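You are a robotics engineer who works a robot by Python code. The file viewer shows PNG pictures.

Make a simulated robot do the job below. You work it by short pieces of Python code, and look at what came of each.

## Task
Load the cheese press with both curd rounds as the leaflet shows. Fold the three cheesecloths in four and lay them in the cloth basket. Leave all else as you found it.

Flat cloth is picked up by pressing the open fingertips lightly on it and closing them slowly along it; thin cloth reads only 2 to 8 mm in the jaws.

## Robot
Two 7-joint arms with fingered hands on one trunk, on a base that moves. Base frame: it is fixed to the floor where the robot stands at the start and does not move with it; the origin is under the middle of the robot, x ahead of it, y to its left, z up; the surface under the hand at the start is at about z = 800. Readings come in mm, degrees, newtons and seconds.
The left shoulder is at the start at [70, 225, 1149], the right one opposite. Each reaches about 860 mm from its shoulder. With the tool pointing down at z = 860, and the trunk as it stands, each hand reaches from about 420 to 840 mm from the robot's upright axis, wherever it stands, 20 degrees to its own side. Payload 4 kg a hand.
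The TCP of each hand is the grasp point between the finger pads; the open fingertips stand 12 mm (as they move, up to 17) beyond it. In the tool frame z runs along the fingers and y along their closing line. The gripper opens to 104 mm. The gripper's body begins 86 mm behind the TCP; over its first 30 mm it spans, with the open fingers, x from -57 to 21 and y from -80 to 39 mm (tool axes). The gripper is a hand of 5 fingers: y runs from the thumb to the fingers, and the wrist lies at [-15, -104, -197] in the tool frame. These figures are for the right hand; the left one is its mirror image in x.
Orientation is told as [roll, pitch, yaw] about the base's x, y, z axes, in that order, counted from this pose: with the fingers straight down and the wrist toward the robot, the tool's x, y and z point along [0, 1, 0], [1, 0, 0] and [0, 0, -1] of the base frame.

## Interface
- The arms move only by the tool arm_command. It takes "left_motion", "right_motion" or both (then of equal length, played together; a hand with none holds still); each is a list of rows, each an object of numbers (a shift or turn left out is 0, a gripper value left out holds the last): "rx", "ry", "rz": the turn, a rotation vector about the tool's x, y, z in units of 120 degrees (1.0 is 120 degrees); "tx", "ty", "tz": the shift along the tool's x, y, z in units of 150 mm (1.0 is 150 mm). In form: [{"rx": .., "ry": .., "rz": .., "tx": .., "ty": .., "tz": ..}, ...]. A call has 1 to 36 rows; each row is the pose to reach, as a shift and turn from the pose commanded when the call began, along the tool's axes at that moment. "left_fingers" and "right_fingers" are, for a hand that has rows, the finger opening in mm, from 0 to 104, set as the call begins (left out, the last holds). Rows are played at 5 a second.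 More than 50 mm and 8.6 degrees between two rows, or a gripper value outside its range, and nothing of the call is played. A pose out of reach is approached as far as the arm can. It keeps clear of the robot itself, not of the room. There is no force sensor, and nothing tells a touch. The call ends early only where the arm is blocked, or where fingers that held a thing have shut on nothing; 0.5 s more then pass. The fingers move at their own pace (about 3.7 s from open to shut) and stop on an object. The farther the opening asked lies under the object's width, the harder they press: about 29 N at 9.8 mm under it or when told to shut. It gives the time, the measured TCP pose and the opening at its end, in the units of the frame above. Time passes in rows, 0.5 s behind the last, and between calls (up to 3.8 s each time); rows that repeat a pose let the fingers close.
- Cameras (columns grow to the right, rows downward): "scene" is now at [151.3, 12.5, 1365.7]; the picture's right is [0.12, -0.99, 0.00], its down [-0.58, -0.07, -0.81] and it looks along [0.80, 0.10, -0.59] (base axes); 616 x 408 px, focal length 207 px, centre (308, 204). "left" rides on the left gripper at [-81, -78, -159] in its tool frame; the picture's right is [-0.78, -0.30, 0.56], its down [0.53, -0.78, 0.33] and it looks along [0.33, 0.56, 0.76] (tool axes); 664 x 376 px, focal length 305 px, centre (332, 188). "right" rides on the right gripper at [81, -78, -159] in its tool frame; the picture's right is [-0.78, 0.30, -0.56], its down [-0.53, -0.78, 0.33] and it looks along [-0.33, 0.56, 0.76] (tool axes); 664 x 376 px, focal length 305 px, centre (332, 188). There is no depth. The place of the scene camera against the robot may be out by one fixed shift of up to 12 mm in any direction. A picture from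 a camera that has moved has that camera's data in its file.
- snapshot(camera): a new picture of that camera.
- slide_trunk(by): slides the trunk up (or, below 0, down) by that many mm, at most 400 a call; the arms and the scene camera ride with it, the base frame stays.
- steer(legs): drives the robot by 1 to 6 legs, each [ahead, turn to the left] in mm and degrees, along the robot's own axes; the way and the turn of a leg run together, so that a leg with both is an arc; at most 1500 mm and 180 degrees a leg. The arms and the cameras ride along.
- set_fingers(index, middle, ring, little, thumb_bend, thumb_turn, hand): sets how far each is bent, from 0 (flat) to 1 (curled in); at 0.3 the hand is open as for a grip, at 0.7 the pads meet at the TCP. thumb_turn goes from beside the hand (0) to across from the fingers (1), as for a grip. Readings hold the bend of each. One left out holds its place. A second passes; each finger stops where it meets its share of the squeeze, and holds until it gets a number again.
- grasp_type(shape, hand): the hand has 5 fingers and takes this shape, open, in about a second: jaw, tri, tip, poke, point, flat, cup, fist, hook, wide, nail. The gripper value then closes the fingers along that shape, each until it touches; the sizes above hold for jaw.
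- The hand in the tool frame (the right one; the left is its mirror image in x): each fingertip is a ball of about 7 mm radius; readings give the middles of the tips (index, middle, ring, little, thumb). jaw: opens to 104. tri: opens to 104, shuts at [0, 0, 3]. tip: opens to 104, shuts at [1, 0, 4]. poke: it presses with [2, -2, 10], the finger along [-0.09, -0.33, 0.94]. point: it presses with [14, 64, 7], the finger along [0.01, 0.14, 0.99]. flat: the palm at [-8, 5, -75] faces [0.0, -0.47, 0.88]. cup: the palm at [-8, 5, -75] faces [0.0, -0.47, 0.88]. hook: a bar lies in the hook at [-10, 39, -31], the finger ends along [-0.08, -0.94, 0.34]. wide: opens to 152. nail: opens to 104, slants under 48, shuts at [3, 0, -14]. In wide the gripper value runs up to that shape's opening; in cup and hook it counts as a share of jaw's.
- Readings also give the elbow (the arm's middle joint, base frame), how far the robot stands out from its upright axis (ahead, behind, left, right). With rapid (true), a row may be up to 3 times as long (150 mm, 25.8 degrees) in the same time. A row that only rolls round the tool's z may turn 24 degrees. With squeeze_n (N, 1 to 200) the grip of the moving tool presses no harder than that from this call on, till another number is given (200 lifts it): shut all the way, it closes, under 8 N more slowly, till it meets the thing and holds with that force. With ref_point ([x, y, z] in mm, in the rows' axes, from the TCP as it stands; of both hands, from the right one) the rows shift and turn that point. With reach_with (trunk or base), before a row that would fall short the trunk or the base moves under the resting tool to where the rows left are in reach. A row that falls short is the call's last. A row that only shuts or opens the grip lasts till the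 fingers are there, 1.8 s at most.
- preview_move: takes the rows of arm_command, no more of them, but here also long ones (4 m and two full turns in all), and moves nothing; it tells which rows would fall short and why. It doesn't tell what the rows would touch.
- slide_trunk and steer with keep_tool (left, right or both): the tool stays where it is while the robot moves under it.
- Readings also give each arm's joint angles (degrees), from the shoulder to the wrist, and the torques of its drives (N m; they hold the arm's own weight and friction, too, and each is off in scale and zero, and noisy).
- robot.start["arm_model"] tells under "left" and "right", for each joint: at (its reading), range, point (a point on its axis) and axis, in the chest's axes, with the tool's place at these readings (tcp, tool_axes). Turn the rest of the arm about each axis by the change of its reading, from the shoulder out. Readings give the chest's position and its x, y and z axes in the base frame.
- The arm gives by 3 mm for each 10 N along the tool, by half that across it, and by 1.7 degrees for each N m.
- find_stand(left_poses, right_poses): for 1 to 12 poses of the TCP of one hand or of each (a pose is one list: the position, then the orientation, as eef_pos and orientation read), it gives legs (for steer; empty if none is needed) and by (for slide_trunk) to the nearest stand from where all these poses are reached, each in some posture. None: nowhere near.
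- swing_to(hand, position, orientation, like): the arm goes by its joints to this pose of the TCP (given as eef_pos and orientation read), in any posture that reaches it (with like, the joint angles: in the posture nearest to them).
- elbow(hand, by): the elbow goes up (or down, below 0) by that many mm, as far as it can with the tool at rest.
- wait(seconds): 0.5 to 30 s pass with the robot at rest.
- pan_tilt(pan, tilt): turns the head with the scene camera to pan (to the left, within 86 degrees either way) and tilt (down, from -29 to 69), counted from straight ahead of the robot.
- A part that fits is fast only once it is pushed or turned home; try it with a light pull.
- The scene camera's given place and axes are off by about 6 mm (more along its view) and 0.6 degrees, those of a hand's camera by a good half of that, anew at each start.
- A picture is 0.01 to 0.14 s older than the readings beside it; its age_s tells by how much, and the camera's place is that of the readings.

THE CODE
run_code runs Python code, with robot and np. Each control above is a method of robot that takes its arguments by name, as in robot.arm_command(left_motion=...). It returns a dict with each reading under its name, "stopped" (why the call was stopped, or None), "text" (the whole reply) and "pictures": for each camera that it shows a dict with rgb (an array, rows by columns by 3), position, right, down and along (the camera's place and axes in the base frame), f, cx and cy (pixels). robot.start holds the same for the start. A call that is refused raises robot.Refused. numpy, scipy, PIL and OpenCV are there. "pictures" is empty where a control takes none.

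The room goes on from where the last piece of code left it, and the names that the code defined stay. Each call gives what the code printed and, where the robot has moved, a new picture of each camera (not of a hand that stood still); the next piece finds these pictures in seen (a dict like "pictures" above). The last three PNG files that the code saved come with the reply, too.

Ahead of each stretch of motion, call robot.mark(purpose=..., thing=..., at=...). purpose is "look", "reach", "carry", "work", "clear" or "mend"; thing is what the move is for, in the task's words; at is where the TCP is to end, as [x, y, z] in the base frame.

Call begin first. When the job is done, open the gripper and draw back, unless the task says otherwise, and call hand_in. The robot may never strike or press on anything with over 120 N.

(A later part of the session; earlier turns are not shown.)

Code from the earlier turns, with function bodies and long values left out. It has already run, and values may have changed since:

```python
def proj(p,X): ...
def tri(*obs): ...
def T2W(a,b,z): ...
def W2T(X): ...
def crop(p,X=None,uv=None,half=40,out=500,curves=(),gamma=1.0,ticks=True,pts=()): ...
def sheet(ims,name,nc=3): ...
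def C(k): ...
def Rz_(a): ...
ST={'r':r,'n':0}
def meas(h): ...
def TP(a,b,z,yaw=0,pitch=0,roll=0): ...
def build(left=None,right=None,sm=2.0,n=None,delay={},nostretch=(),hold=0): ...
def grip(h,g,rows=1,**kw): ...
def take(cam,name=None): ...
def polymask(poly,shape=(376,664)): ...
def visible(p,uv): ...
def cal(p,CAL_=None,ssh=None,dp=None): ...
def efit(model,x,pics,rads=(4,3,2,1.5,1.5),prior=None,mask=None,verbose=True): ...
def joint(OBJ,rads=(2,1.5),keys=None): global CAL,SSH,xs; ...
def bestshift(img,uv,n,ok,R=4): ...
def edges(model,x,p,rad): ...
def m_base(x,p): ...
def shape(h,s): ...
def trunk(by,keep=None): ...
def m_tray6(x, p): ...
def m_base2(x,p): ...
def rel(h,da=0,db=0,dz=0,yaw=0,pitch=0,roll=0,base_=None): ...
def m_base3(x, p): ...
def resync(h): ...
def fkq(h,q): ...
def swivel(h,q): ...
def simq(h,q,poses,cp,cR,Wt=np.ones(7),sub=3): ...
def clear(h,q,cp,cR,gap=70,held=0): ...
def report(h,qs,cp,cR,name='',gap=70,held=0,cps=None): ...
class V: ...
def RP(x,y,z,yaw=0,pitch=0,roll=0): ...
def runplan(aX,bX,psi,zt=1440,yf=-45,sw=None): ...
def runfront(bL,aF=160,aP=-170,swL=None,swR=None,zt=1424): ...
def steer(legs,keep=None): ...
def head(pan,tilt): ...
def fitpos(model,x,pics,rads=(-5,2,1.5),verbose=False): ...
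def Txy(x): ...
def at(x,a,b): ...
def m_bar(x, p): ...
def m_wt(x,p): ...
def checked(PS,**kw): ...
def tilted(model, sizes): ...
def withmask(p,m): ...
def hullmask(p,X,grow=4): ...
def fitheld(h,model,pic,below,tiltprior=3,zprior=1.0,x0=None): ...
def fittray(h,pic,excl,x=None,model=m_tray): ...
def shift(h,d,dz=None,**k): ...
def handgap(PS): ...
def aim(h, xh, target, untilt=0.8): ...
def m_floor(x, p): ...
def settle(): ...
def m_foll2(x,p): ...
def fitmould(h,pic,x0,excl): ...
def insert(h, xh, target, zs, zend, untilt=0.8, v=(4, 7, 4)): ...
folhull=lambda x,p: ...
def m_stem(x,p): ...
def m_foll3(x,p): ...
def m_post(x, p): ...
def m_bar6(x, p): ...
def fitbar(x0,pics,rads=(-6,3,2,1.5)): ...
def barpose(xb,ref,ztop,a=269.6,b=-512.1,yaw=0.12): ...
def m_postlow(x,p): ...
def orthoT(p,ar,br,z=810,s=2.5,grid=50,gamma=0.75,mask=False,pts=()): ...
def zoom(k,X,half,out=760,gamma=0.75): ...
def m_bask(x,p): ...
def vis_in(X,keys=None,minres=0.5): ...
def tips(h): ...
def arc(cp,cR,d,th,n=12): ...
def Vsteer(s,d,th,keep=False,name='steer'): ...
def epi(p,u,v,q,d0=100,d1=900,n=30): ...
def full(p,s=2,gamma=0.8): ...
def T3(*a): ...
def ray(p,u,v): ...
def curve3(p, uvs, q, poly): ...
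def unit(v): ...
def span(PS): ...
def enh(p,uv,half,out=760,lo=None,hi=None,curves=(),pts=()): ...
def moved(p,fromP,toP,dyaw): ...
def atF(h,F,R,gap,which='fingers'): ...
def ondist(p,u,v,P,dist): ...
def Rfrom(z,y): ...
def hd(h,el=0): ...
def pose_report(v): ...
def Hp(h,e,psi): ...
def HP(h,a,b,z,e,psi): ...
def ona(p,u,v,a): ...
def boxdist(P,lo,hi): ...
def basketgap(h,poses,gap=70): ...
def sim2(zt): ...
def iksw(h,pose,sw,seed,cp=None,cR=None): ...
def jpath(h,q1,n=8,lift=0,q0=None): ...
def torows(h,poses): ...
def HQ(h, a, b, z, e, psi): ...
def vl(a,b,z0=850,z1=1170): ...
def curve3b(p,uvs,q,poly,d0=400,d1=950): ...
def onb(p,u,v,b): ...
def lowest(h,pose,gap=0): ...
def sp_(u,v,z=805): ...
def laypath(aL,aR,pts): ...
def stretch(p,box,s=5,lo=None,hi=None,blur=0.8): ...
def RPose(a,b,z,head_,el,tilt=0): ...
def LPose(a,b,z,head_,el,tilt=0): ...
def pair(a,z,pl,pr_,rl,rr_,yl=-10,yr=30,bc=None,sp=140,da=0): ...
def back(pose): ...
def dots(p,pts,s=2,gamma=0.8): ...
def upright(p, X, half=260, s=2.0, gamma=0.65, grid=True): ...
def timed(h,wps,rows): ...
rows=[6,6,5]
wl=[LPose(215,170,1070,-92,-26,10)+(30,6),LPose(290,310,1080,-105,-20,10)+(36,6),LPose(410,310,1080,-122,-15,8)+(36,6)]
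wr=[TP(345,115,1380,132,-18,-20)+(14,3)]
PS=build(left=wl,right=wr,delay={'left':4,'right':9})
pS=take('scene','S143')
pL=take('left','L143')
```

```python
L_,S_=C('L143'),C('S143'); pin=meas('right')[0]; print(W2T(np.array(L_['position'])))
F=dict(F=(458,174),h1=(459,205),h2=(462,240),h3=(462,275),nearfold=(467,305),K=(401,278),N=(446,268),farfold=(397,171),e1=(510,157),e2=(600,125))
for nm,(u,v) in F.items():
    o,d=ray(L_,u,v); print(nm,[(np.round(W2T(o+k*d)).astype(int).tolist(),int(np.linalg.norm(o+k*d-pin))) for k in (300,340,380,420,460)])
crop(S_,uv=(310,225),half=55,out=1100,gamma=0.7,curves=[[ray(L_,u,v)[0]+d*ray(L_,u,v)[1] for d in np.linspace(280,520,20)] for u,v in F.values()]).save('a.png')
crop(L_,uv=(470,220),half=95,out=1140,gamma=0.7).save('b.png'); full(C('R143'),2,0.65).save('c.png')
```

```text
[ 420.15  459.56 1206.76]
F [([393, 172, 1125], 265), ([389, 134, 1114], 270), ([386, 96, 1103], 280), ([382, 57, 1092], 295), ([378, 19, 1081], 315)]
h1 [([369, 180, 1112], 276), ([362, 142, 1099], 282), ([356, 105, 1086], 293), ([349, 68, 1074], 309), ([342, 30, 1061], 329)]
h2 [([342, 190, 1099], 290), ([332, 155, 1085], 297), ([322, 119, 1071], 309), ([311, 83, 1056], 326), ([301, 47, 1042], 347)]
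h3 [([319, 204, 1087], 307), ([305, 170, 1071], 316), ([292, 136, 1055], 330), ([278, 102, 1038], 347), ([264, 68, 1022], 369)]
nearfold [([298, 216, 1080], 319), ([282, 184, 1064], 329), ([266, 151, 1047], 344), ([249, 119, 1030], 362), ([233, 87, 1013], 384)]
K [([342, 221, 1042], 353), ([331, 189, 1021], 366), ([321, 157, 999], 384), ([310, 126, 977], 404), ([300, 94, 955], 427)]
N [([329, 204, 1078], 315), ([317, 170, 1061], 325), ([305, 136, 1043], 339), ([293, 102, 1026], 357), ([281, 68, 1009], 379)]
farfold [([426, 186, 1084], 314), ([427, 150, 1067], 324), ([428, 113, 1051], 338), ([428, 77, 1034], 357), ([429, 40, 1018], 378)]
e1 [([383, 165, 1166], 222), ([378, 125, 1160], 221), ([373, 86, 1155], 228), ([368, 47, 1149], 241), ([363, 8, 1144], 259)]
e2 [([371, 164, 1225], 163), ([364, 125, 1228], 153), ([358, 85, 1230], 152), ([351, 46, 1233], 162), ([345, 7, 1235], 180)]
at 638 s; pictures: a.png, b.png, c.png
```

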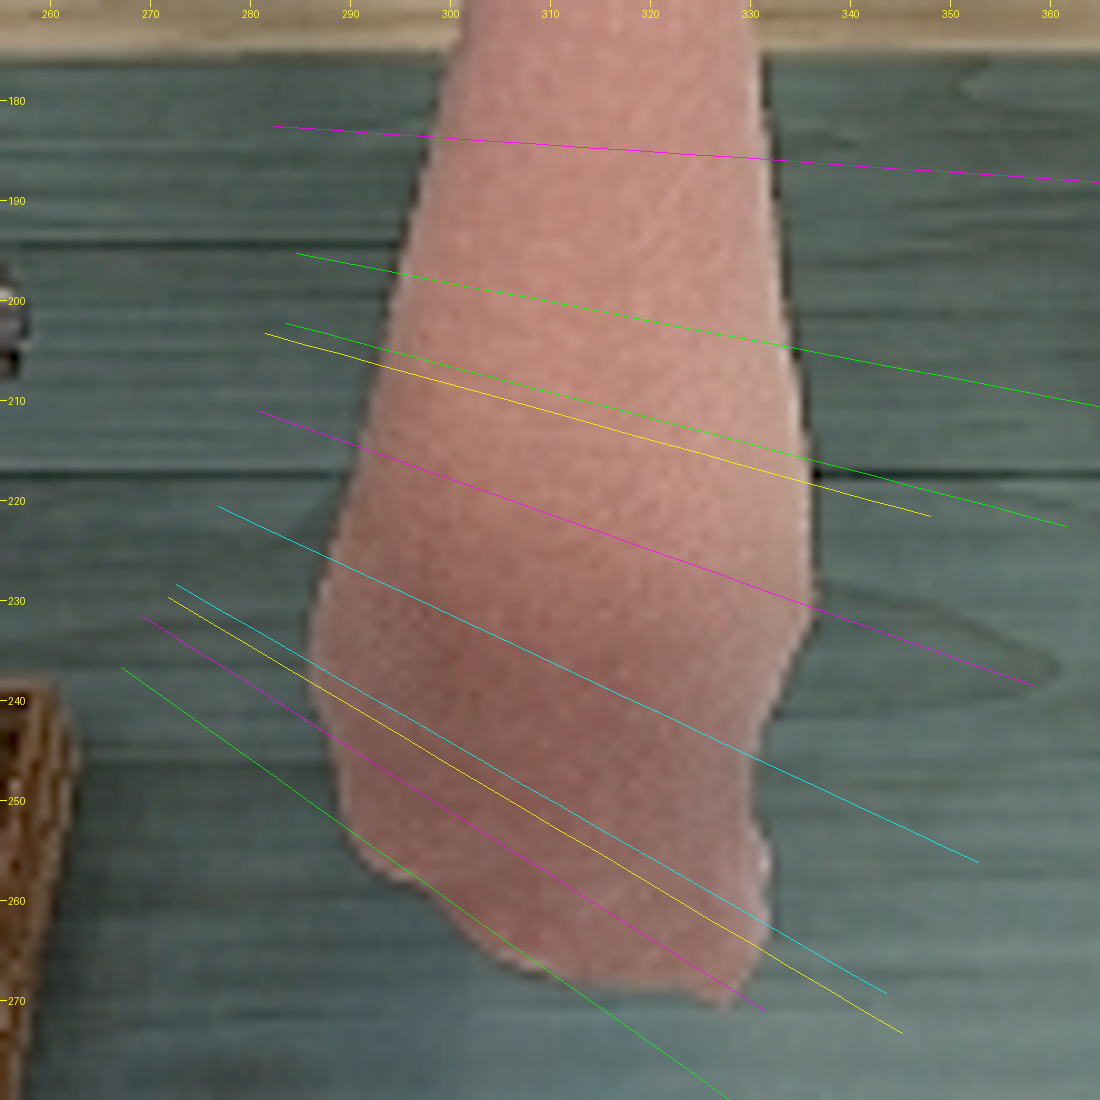

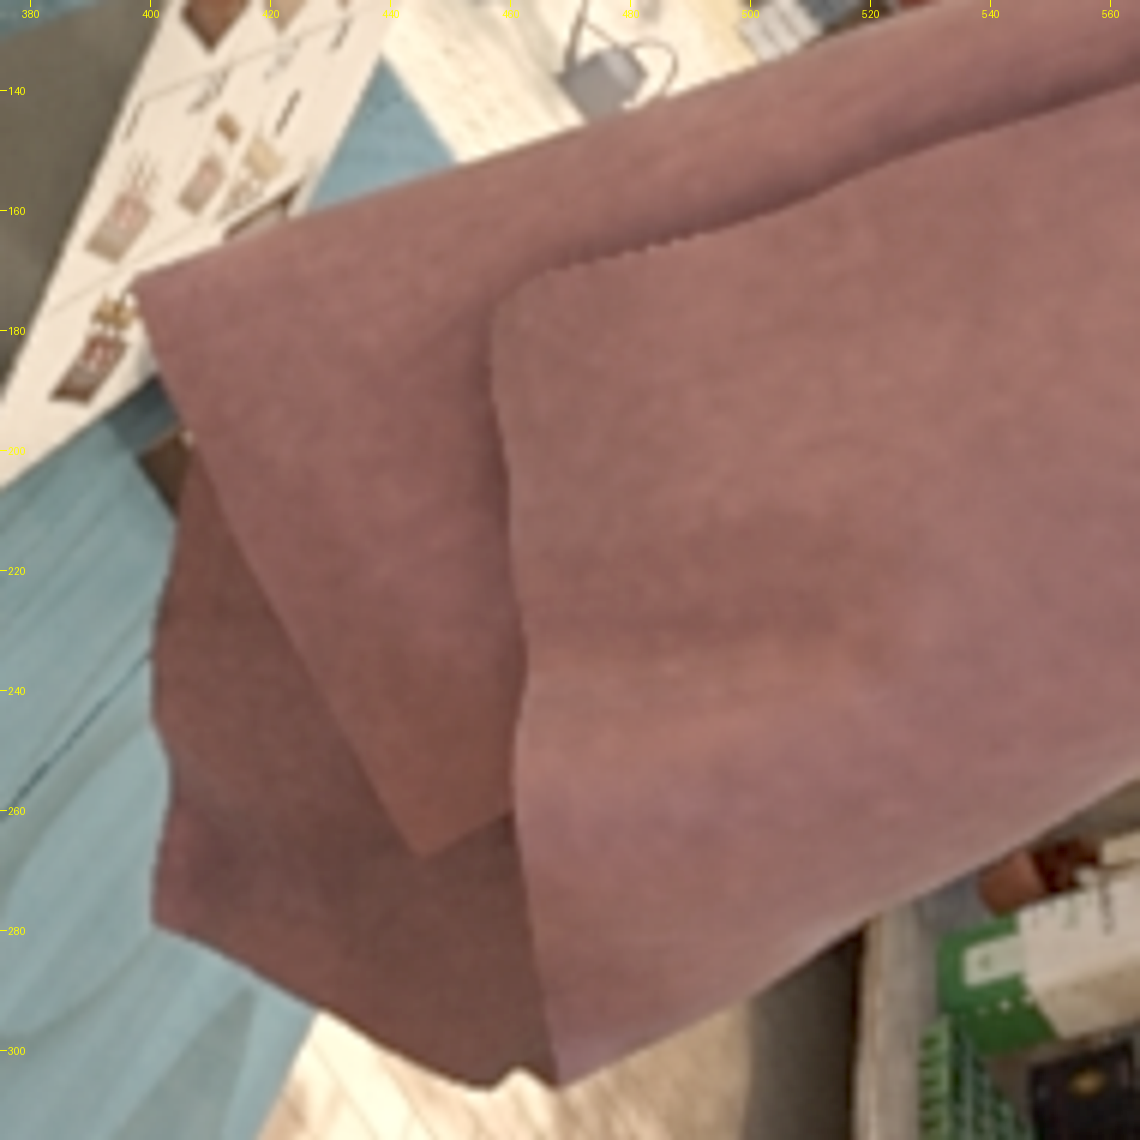

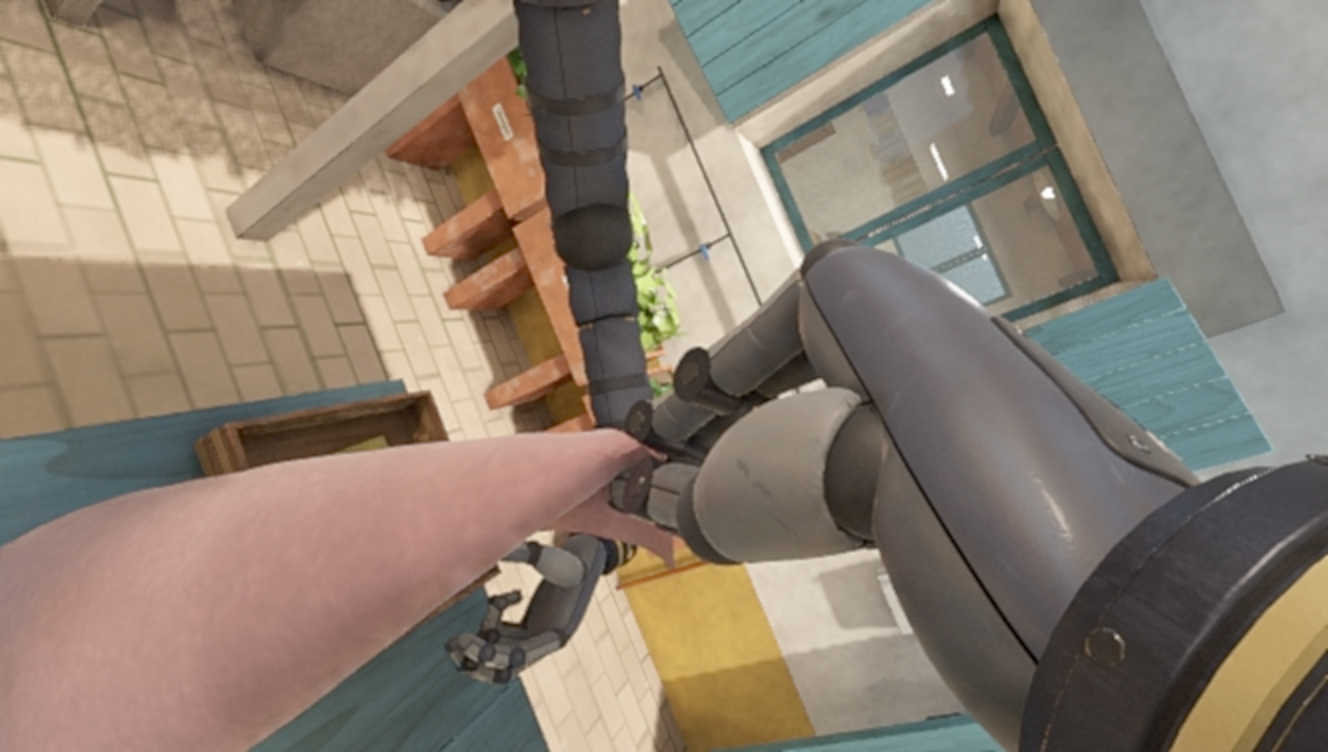

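```python
v=V('left').go([LPose(330,275,1045,-102,-8,12)],'mid'); v.go([LPose(270,200,990,-82,-5,12)],'pre'); v.go([LPose(270,120,1015,-82,-5,12)],'pinch'); pose_report(v)
PS=build(left=[LPose(330,275,1045,-102,-8,12)+(26,6)])
print(basketgap('left',PS['left'],50))
robot.mark(purpose='reach',thing='hem of the pink cheesecloth',at=list(map(float,T2W(270,120,1015))))
checked(PS)
```

```text
mid (5)      arm leaf 644 post 789 | hand leaf 435 post 608 wall 480 | marg 24 J5 | L 468-565 | sw 66..75 end 75 [ 14  53 -39  93 139 -38  -3]
pre (5)      arm leaf 581 post 689 | hand leaf 387 post 527 wall 568 | marg 24 J5 | L 415-460 | sw 56..75 end 56 [-12  39 -31 106 137 -10 -17]
pinch (4)    arm leaf 522 post 612 | hand leaf 321 post 449 wall 634 | marg 26 J5 | L 395-411 | sw 48..54 end 48 [  1  38 -50 111 137   8 -15]
      elbow [ -54.  535. 1102.] wrist [ 139.  299. 1039.]
130.1
left(6)      arm leaf 644 post 789 | hand leaf 435 post 608 wall 478 | marg 24 J5 | L 468-568 | sw 65..75 end 75 [ 14  53 -39  93 139 -38  -3]
t 640.1 chest [-161.3, 86.4, 1373.2] hd 12.90
left T [ 329.9  275.  1044.8] oriT [-81.6  11.8 -10.4] err [-0.1 -0.  -0.2] gap 50.2 q [ 14  53 -39  93 140 -38  -4] elbT [  -4  602 1176]
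at 640 s; pictures: scene, left
```

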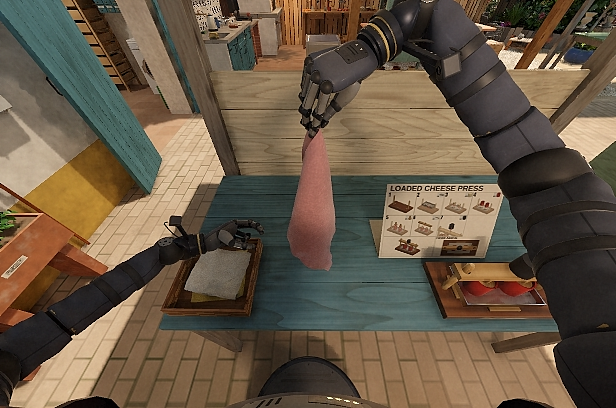

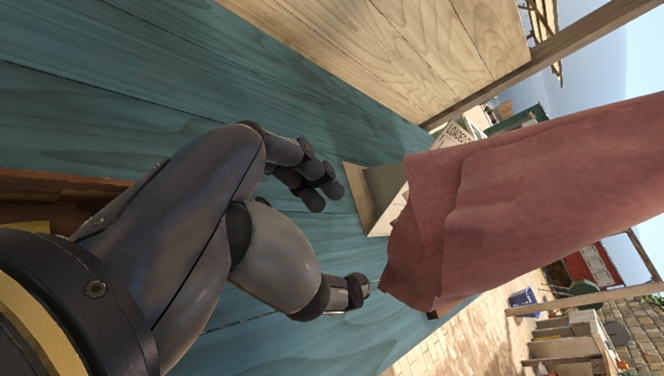

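```python
pS=take('scene','S144'); pL=take('left','L144')
upright(pL,T2W(345,115,1100),200,2.8).save('a.png'); full(pL,2.6,0.65).save('b.png'); print(W2T(np.array(pL['position'])))
```

```text
[ 297.85  430.51 1160.09]
at 640 s; pictures: a.png, b.png
```

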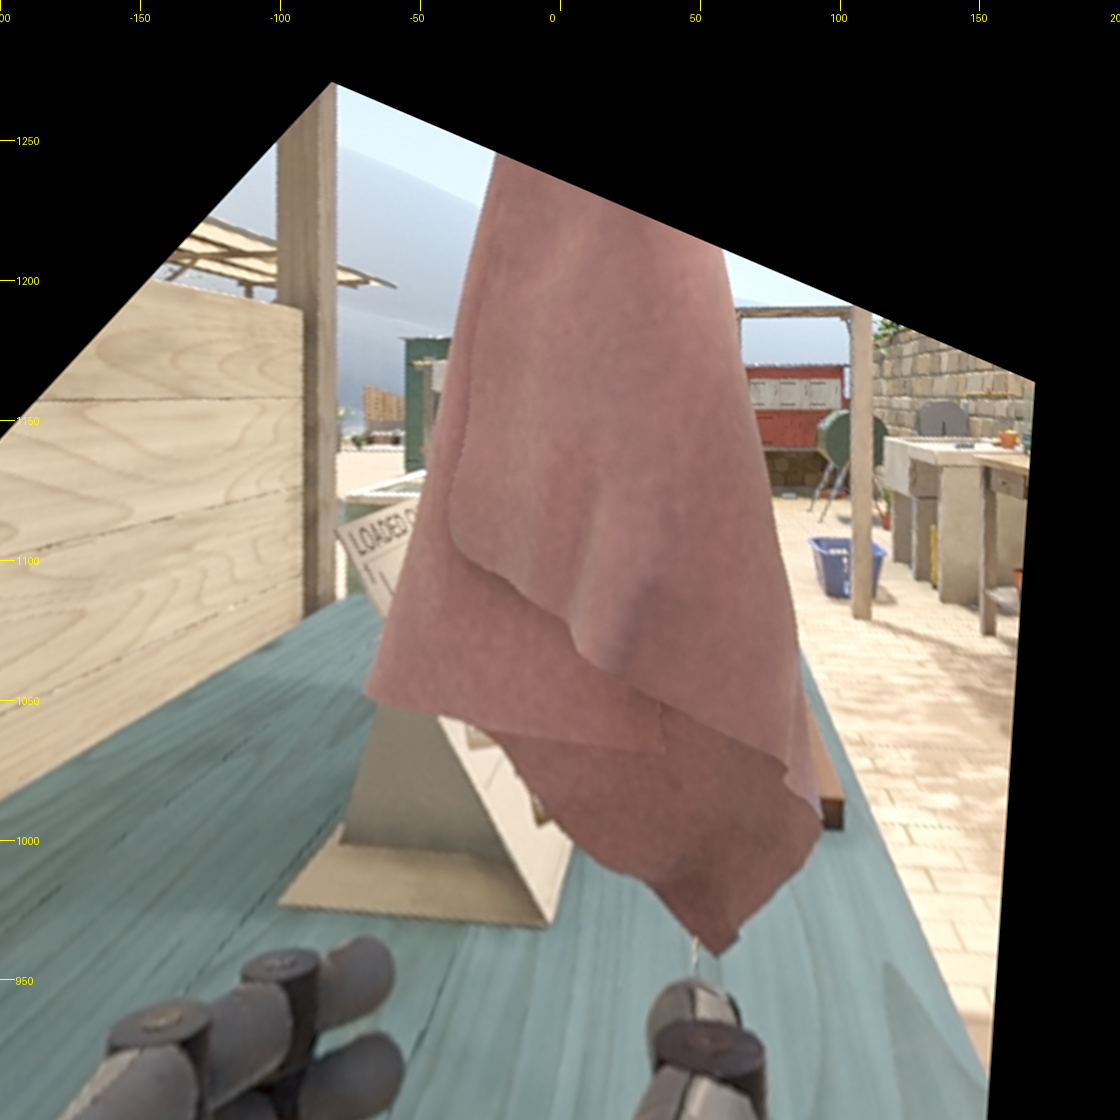

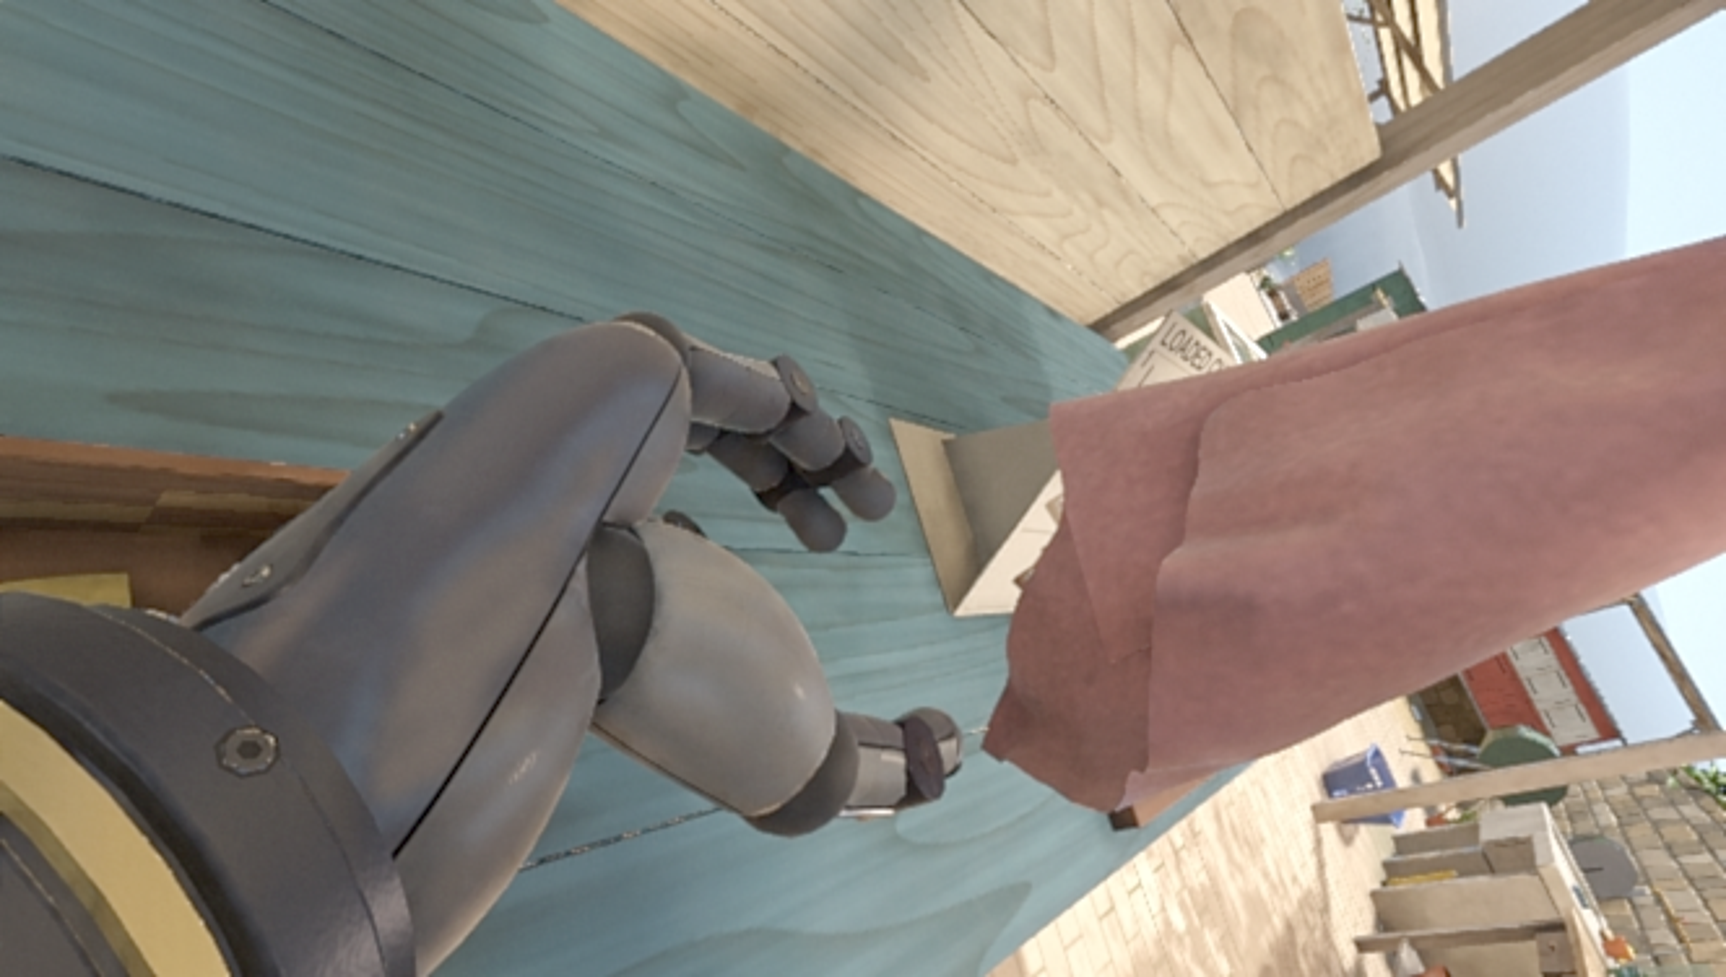

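```python
L1,L2=C('L143'),C('L144')
sheet([crop(L1,uv=(440,235),half=80,out=960,gamma=0.7),crop(L2,uv=(430,235),half=90,out=960,gamma=0.7)],'a.png',2)
for nm,(a_,b_) in dict(F=((459,173.5),(464.5,159.5)),N=((445.5,268),(428,255.5)),K=((400.5,278.5),(377.5,287.5)),far=((397,171),(403.5,155.5)),bump=((462.5,240),(445.5,219))).items():
    X,res=tri((L1,*a_),(L2,*b_)); print(nm,np.round(W2T(X),1),res,round(np.linalg.norm(X-pin)))
print('outer hem'); curve3b(L2,[(461,170),(459,185),(457,205),(446,219),(444,240),(442,265),(442,295)],L1,[(459,173.5),(457,182),(459,200),(462.5,238),(460.5,252),(463,275),(467.5,305)],200,450)
print('inner hem'); curve3b(L2,[(406,175),(412,205),(420,235)],L1,[(397,171),(408,200),(425,235),(445.5,268)],200,450)
```

```text
F [ 386.9  104.3 1104.7] [array([-1.7,  0.5]), array([ 2. , -0.3])] 278
N [ 306.7  140.  1044.3] [array([-0.3,  0.1]), array([ 0.3, -0. ])] 338
K [289.1  62.  930.9] [array([-0.3,  0.1]), array([ 0.4, -0. ])] 455
far [ 428.2   89.9 1039.7] [array([-0.4,  0.2]), array([ 0.5, -0.1])] 351
bump [ 331.1  150.3 1079.7] [array([-3.8,  1.1]), array([ 4.6, -0.5])] 302
outer hem
(461, 170) [ 368.9  144.6 1103.6] 0.04
(459, 185) [ 356.6  146.4 1097.2] 0.07
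(457, 205) [ 341.1  143.6 1088.1] 0.02
(446, 219) [ 326.6  194.  1089.2] 0.06
(444, 240) [ 312.5  193.2 1081.6] 0.07
(442, 265) [ 295.6  194.4 1073.6] 0.07
(442, 295) [ 272.3  165.2 1053.5] 0.72
inner hem
(406, 175) [ 423.7   29.3 1010.7] 0.42
(412, 205) [ 365.2  104.2 1032.7] 0.05
(420, 235) [ 329.9  115.6 1033.8] 0.03
at 640 s; pictures: a.png
```

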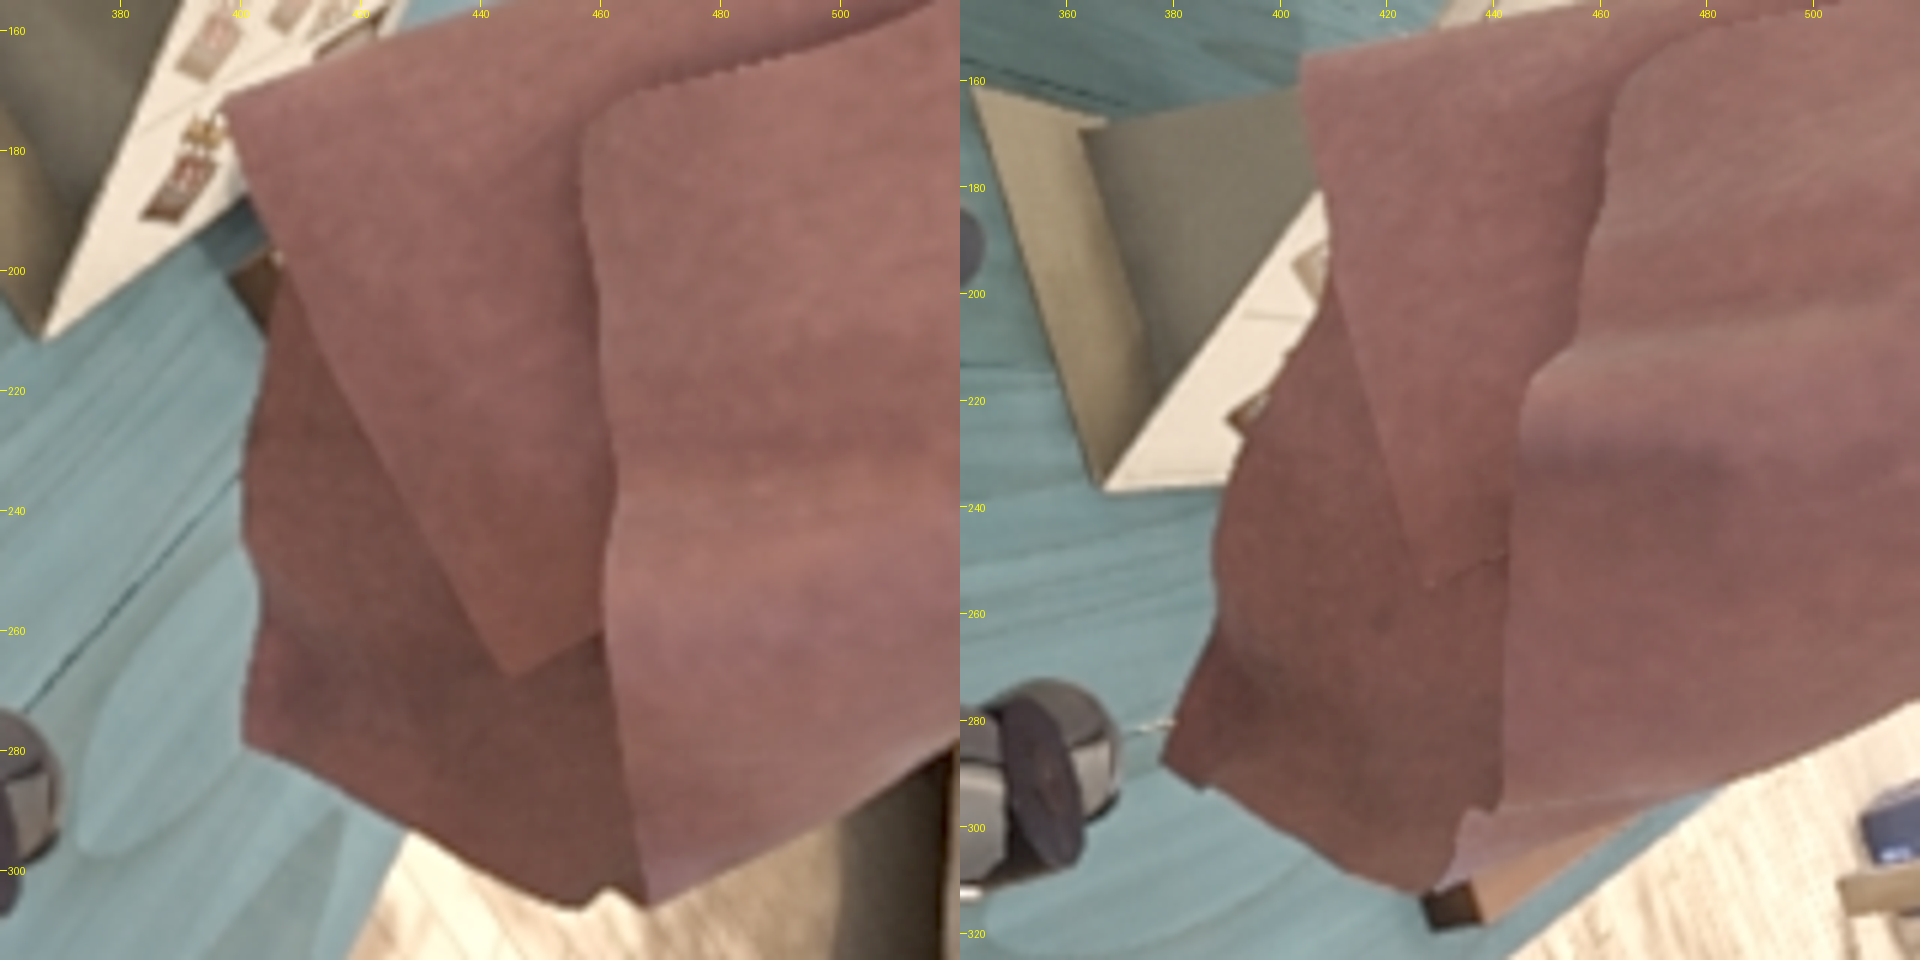

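```python
S_=C('S144')
uvs=[(286,238),(288.5,247),(289.5,253),(292.5,257),(297,259),(301,263),(306,266.5),(313,268),(321,268.5),(327,270.3),(331,264),(332,256)]
cs=[[ray(S_,u,v)[0]+d*ray(S_,u,v)[1] for d in np.linspace(520,720,20)] for u,v in uvs]
sheet([crop(L1,uv=(445,280),half=45,out=960,gamma=0.6,curves=cs),crop(L2,uv=(420,285),half=50,out=960,gamma=0.6,curves=cs)],'a.png',2)
crop(S_,uv=(308,250),half=32,out=900,gamma=0.7).save('b.png')
```

```text
at 640 s; pictures: a.png, b.png
```

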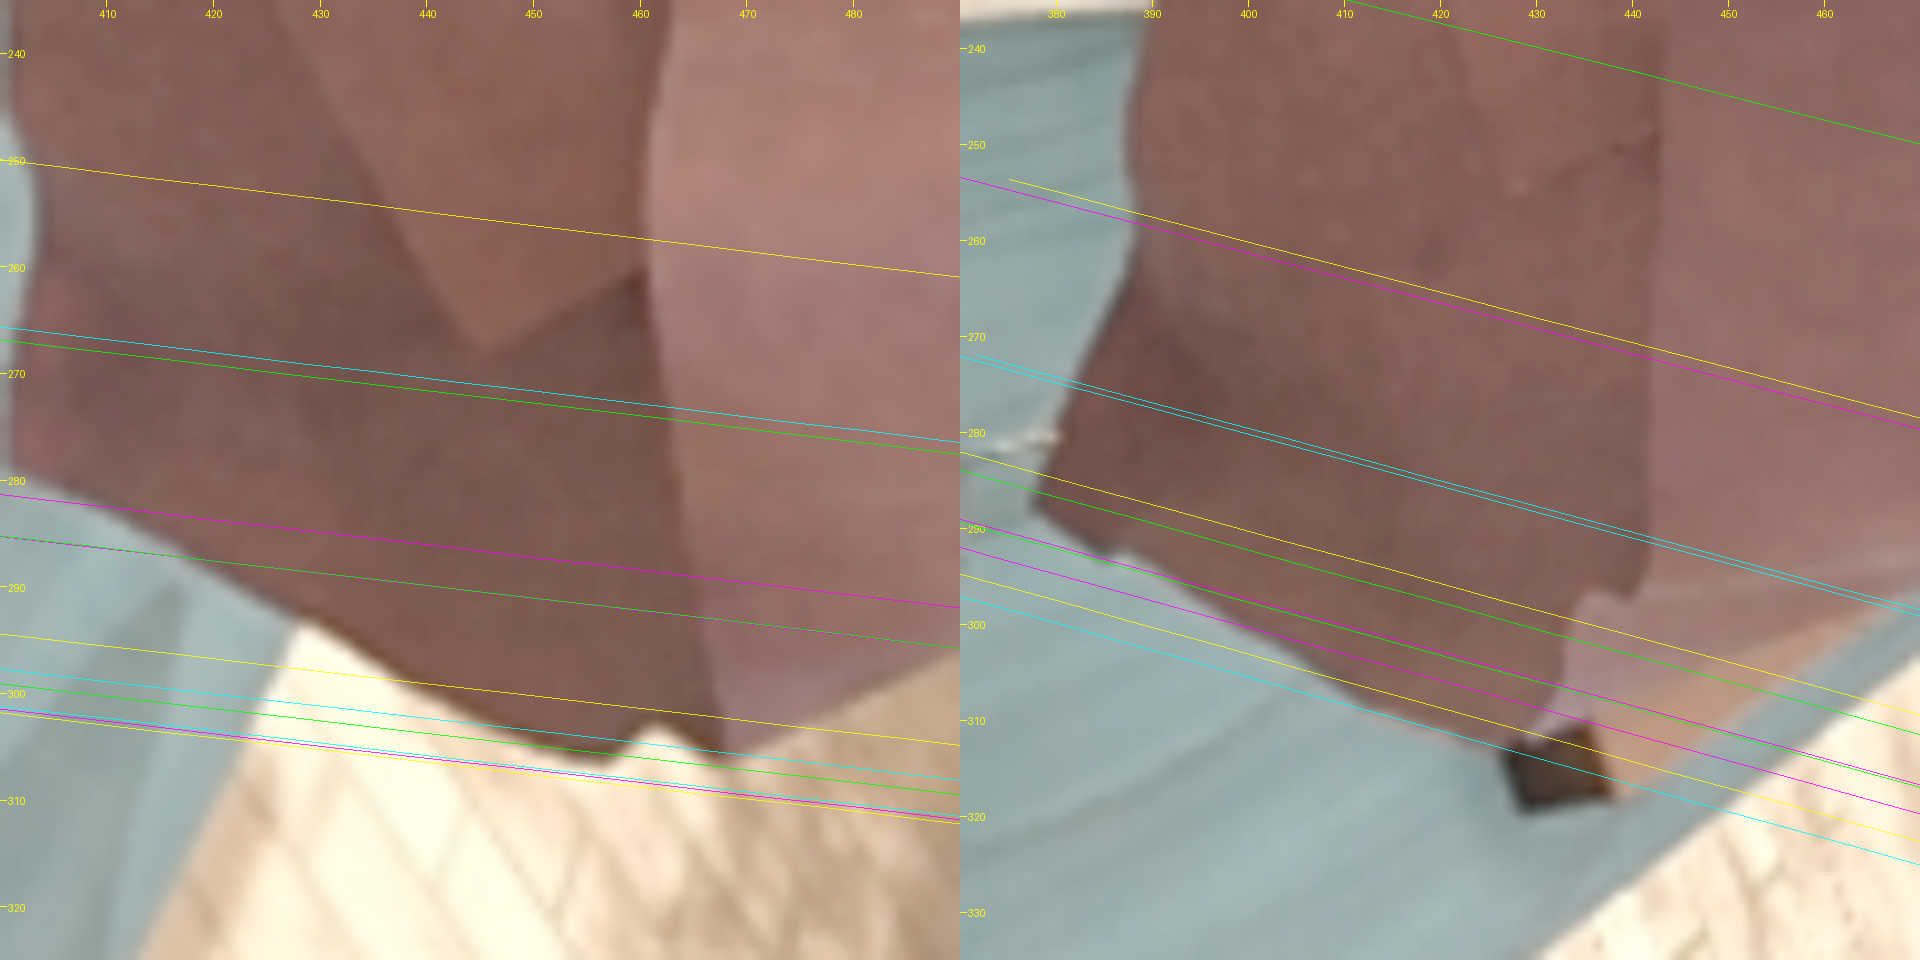

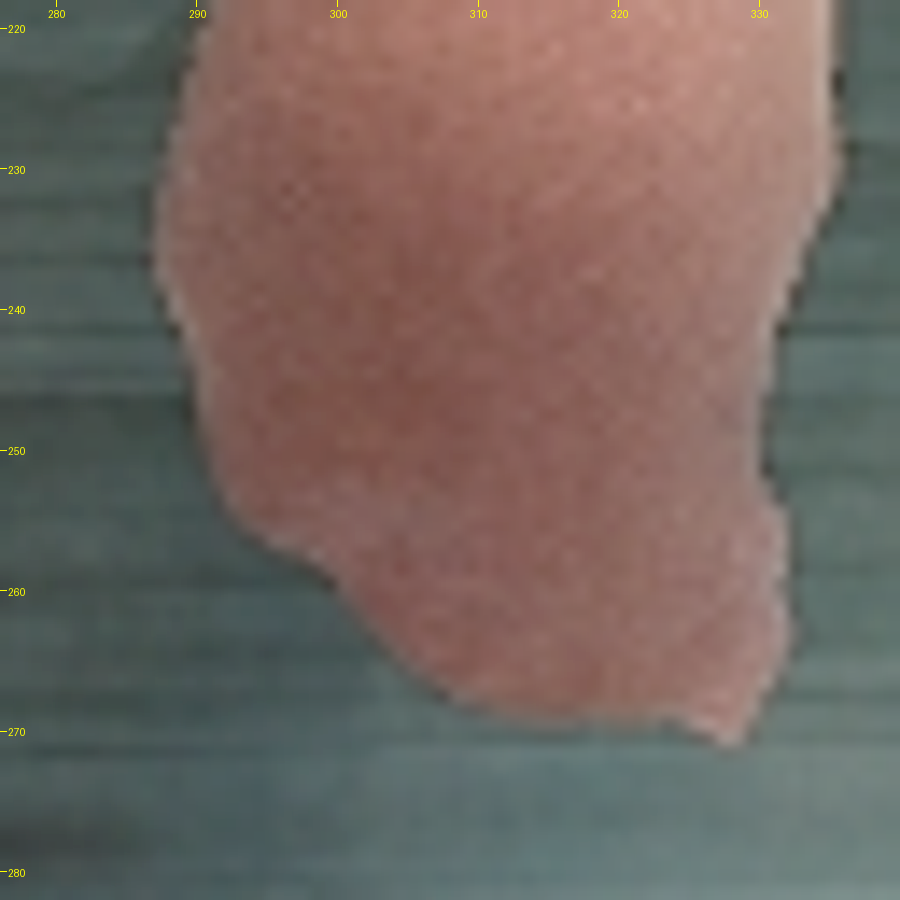

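```python
prs=[((287,237),(443,243)),((290,247),(442,271)),((292,254),(441.5,291)),((295,256.5),(438,297)),((299,258.5),(434.5,298)),((303,263.5),(432,308)),((308,267.5),(427,312.5)),((315,269),(410,308)),((322,269),(390,294)),((328,271),(377.5,287.5))]
Hm=[]
for a_,b_ in prs:
    X,res=T3((S_,*a_),(L2,*b_)); Hm.append(X); print(np.round(X,1),res,np.round(proj(L1,T2W(*X)),1))
Hm=np.array(Hm); print(np.round(np.cumsum(np.linalg.norm(np.diff(Hm[::-1],axis=0),axis=1))[::-1]))
```

```text
[ 312.6  180.4 1076.5] 1.8 [461.  271.6]
[ 290.7  171.4 1063.2] 0.1 [463.6 290.3]
[ 275.   165.4 1054.1] 0.7 [465.8 303. ]
[ 270.8  157.6 1046.4] 0.1 [462.9 304.2]
[ 269.3  146.8 1038.3] 0.2 [458.9 301.7]
[ 260.   135.7 1027.6] 0.4 [457.3 305.8]
[ 254.8  121.7 1014.4] 0.7 [452.5 305.8]
[261.1 101.8 988.2] 0.6 [435.4 298.3]
[277.7  78.9 955.1] 0.6 [413.5 286. ]
[286.6  57.3 925.8] 2.2 [399.6 279.6]
[224. 197. 178. 166. 152. 134. 115.  81.  37.]
at 640 s; pictures: none, as the robot has not moved
```

```python
PS=build(left=[LPose(278,205,1003,-102,-3,4)+(26,6),LPose(266,163,1008,-102,0,2)+(16,5),LPose(265,130,1047,-102,0,2)+(12,5)])
print(basketgap('left',PS['left'],50))
robot.mark(purpose='reach',thing='hem of the pink cheesecloth',at=list(map(float,T2W(265,130,1047))))
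checked(PS,lf=30)
```

```text
93.0
left(13)     arm leaf 529 post 647 | hand leaf 326 post 458 wall 565 | marg 22 J5 | L 433-469 | sw 52..75 end 52 [  4  37 -41 102 138 -26 -18]
t 643.1 chest [-161.4, 86.4, 1373.0] hd 12.91
left T [ 266.   129.5 1047.2] oriT [-89.9   1.8 -11.9] err [ 1.  -0.5  0.2] gap 28.9 q [  4  37 -41 102 137 -26 -18] elbT [ -35  532 1103]
at 643 s; pictures: scene, left
```

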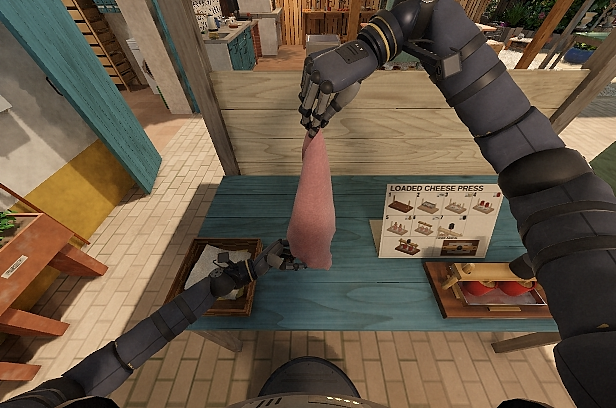

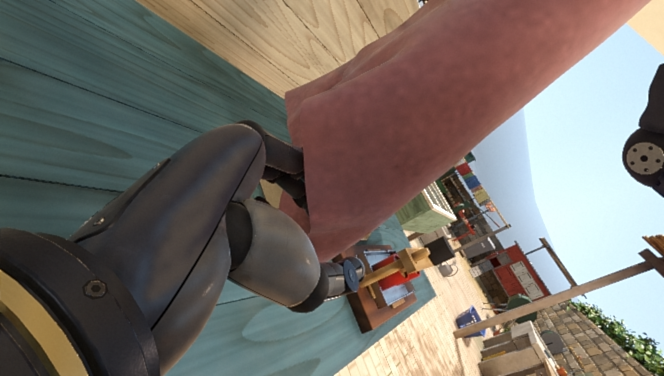

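```python
pS=take('scene','S145'); pL=take('left','L145'); p,R=meas('left')
crop(pL,uv=(350,230),half=110,out=1100,gamma=0.5,pts=[p+R@np.array([0,0,4.])]).save('a.png'); crop(pS,uv=(300,250),half=40,out=900,gamma=0.6).save('b.png')
```

```text
at 643 s; pictures: a.png, b.png
```

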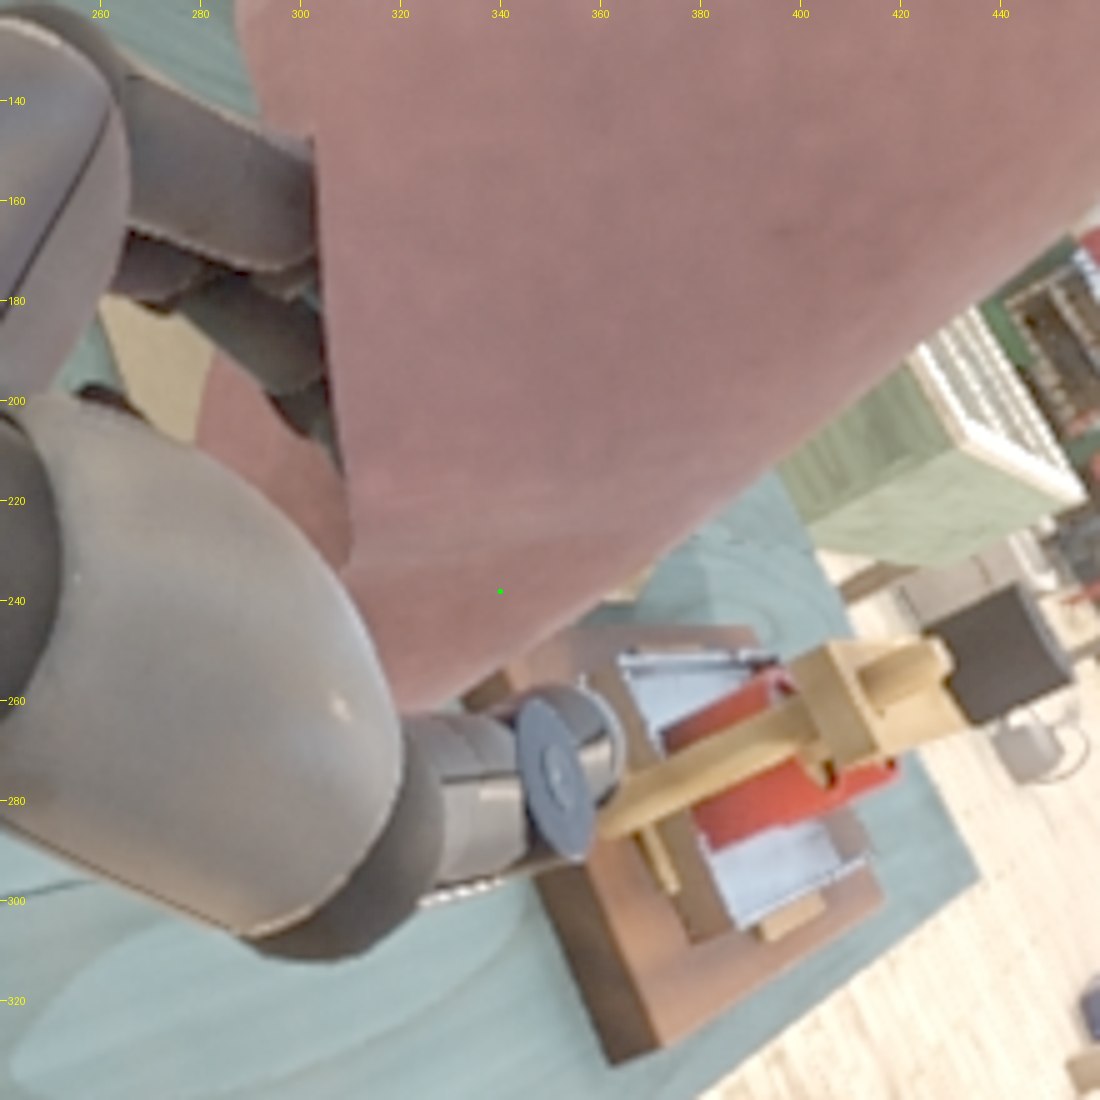

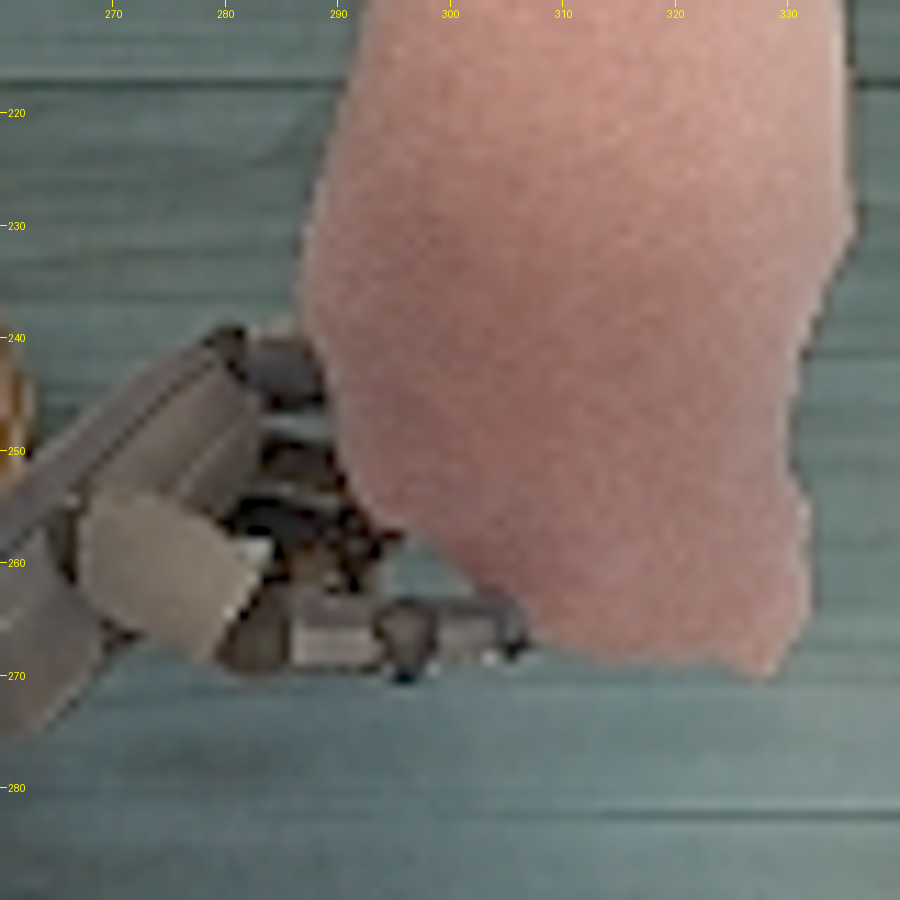

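```python
grip('left',0,rows=6,squeeze_n=15); print(ST['r']['left_fingertips'])
```

```text
t 646.5 chest [-161.3, 86.3, 1373.0] hd 12.91
left T [ 265.5  129.7 1046.7] oriT [-89.9   1.8 -11.8] err [ 0.5 -0.3 -0.3] gap 0.0 q [  4  37 -41 102 137 -26 -18] elbT [ -35  532 1102]
[[-10.5, -0.8, 3.3], [5.0, 3.0, 4.5], [25.2, -5.0, -65.5], [37.3, -6.0, -71.2], [0.1, -6.2, 4.3]]
at 647 s; pictures: scene, left
```

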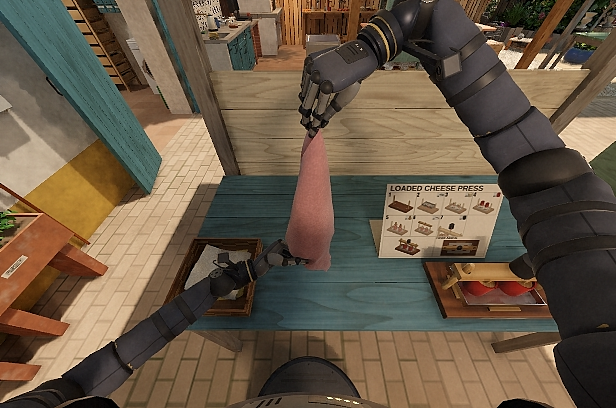

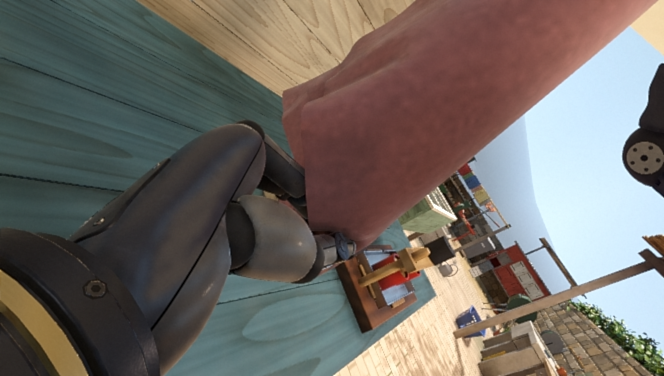

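```python
pL=take('left','L146'); p,R=meas('left')
crop(pL,uv=(350,230),half=110,out=1000,gamma=0.5,pts=[p+R@np.array([0,0,4.])]).save('a.png'); print(np.linalg.norm(meas('left')[0]-meas('right')[0]))
```

```text
343.06127732520326
at 648 s; pictures: a.png
```

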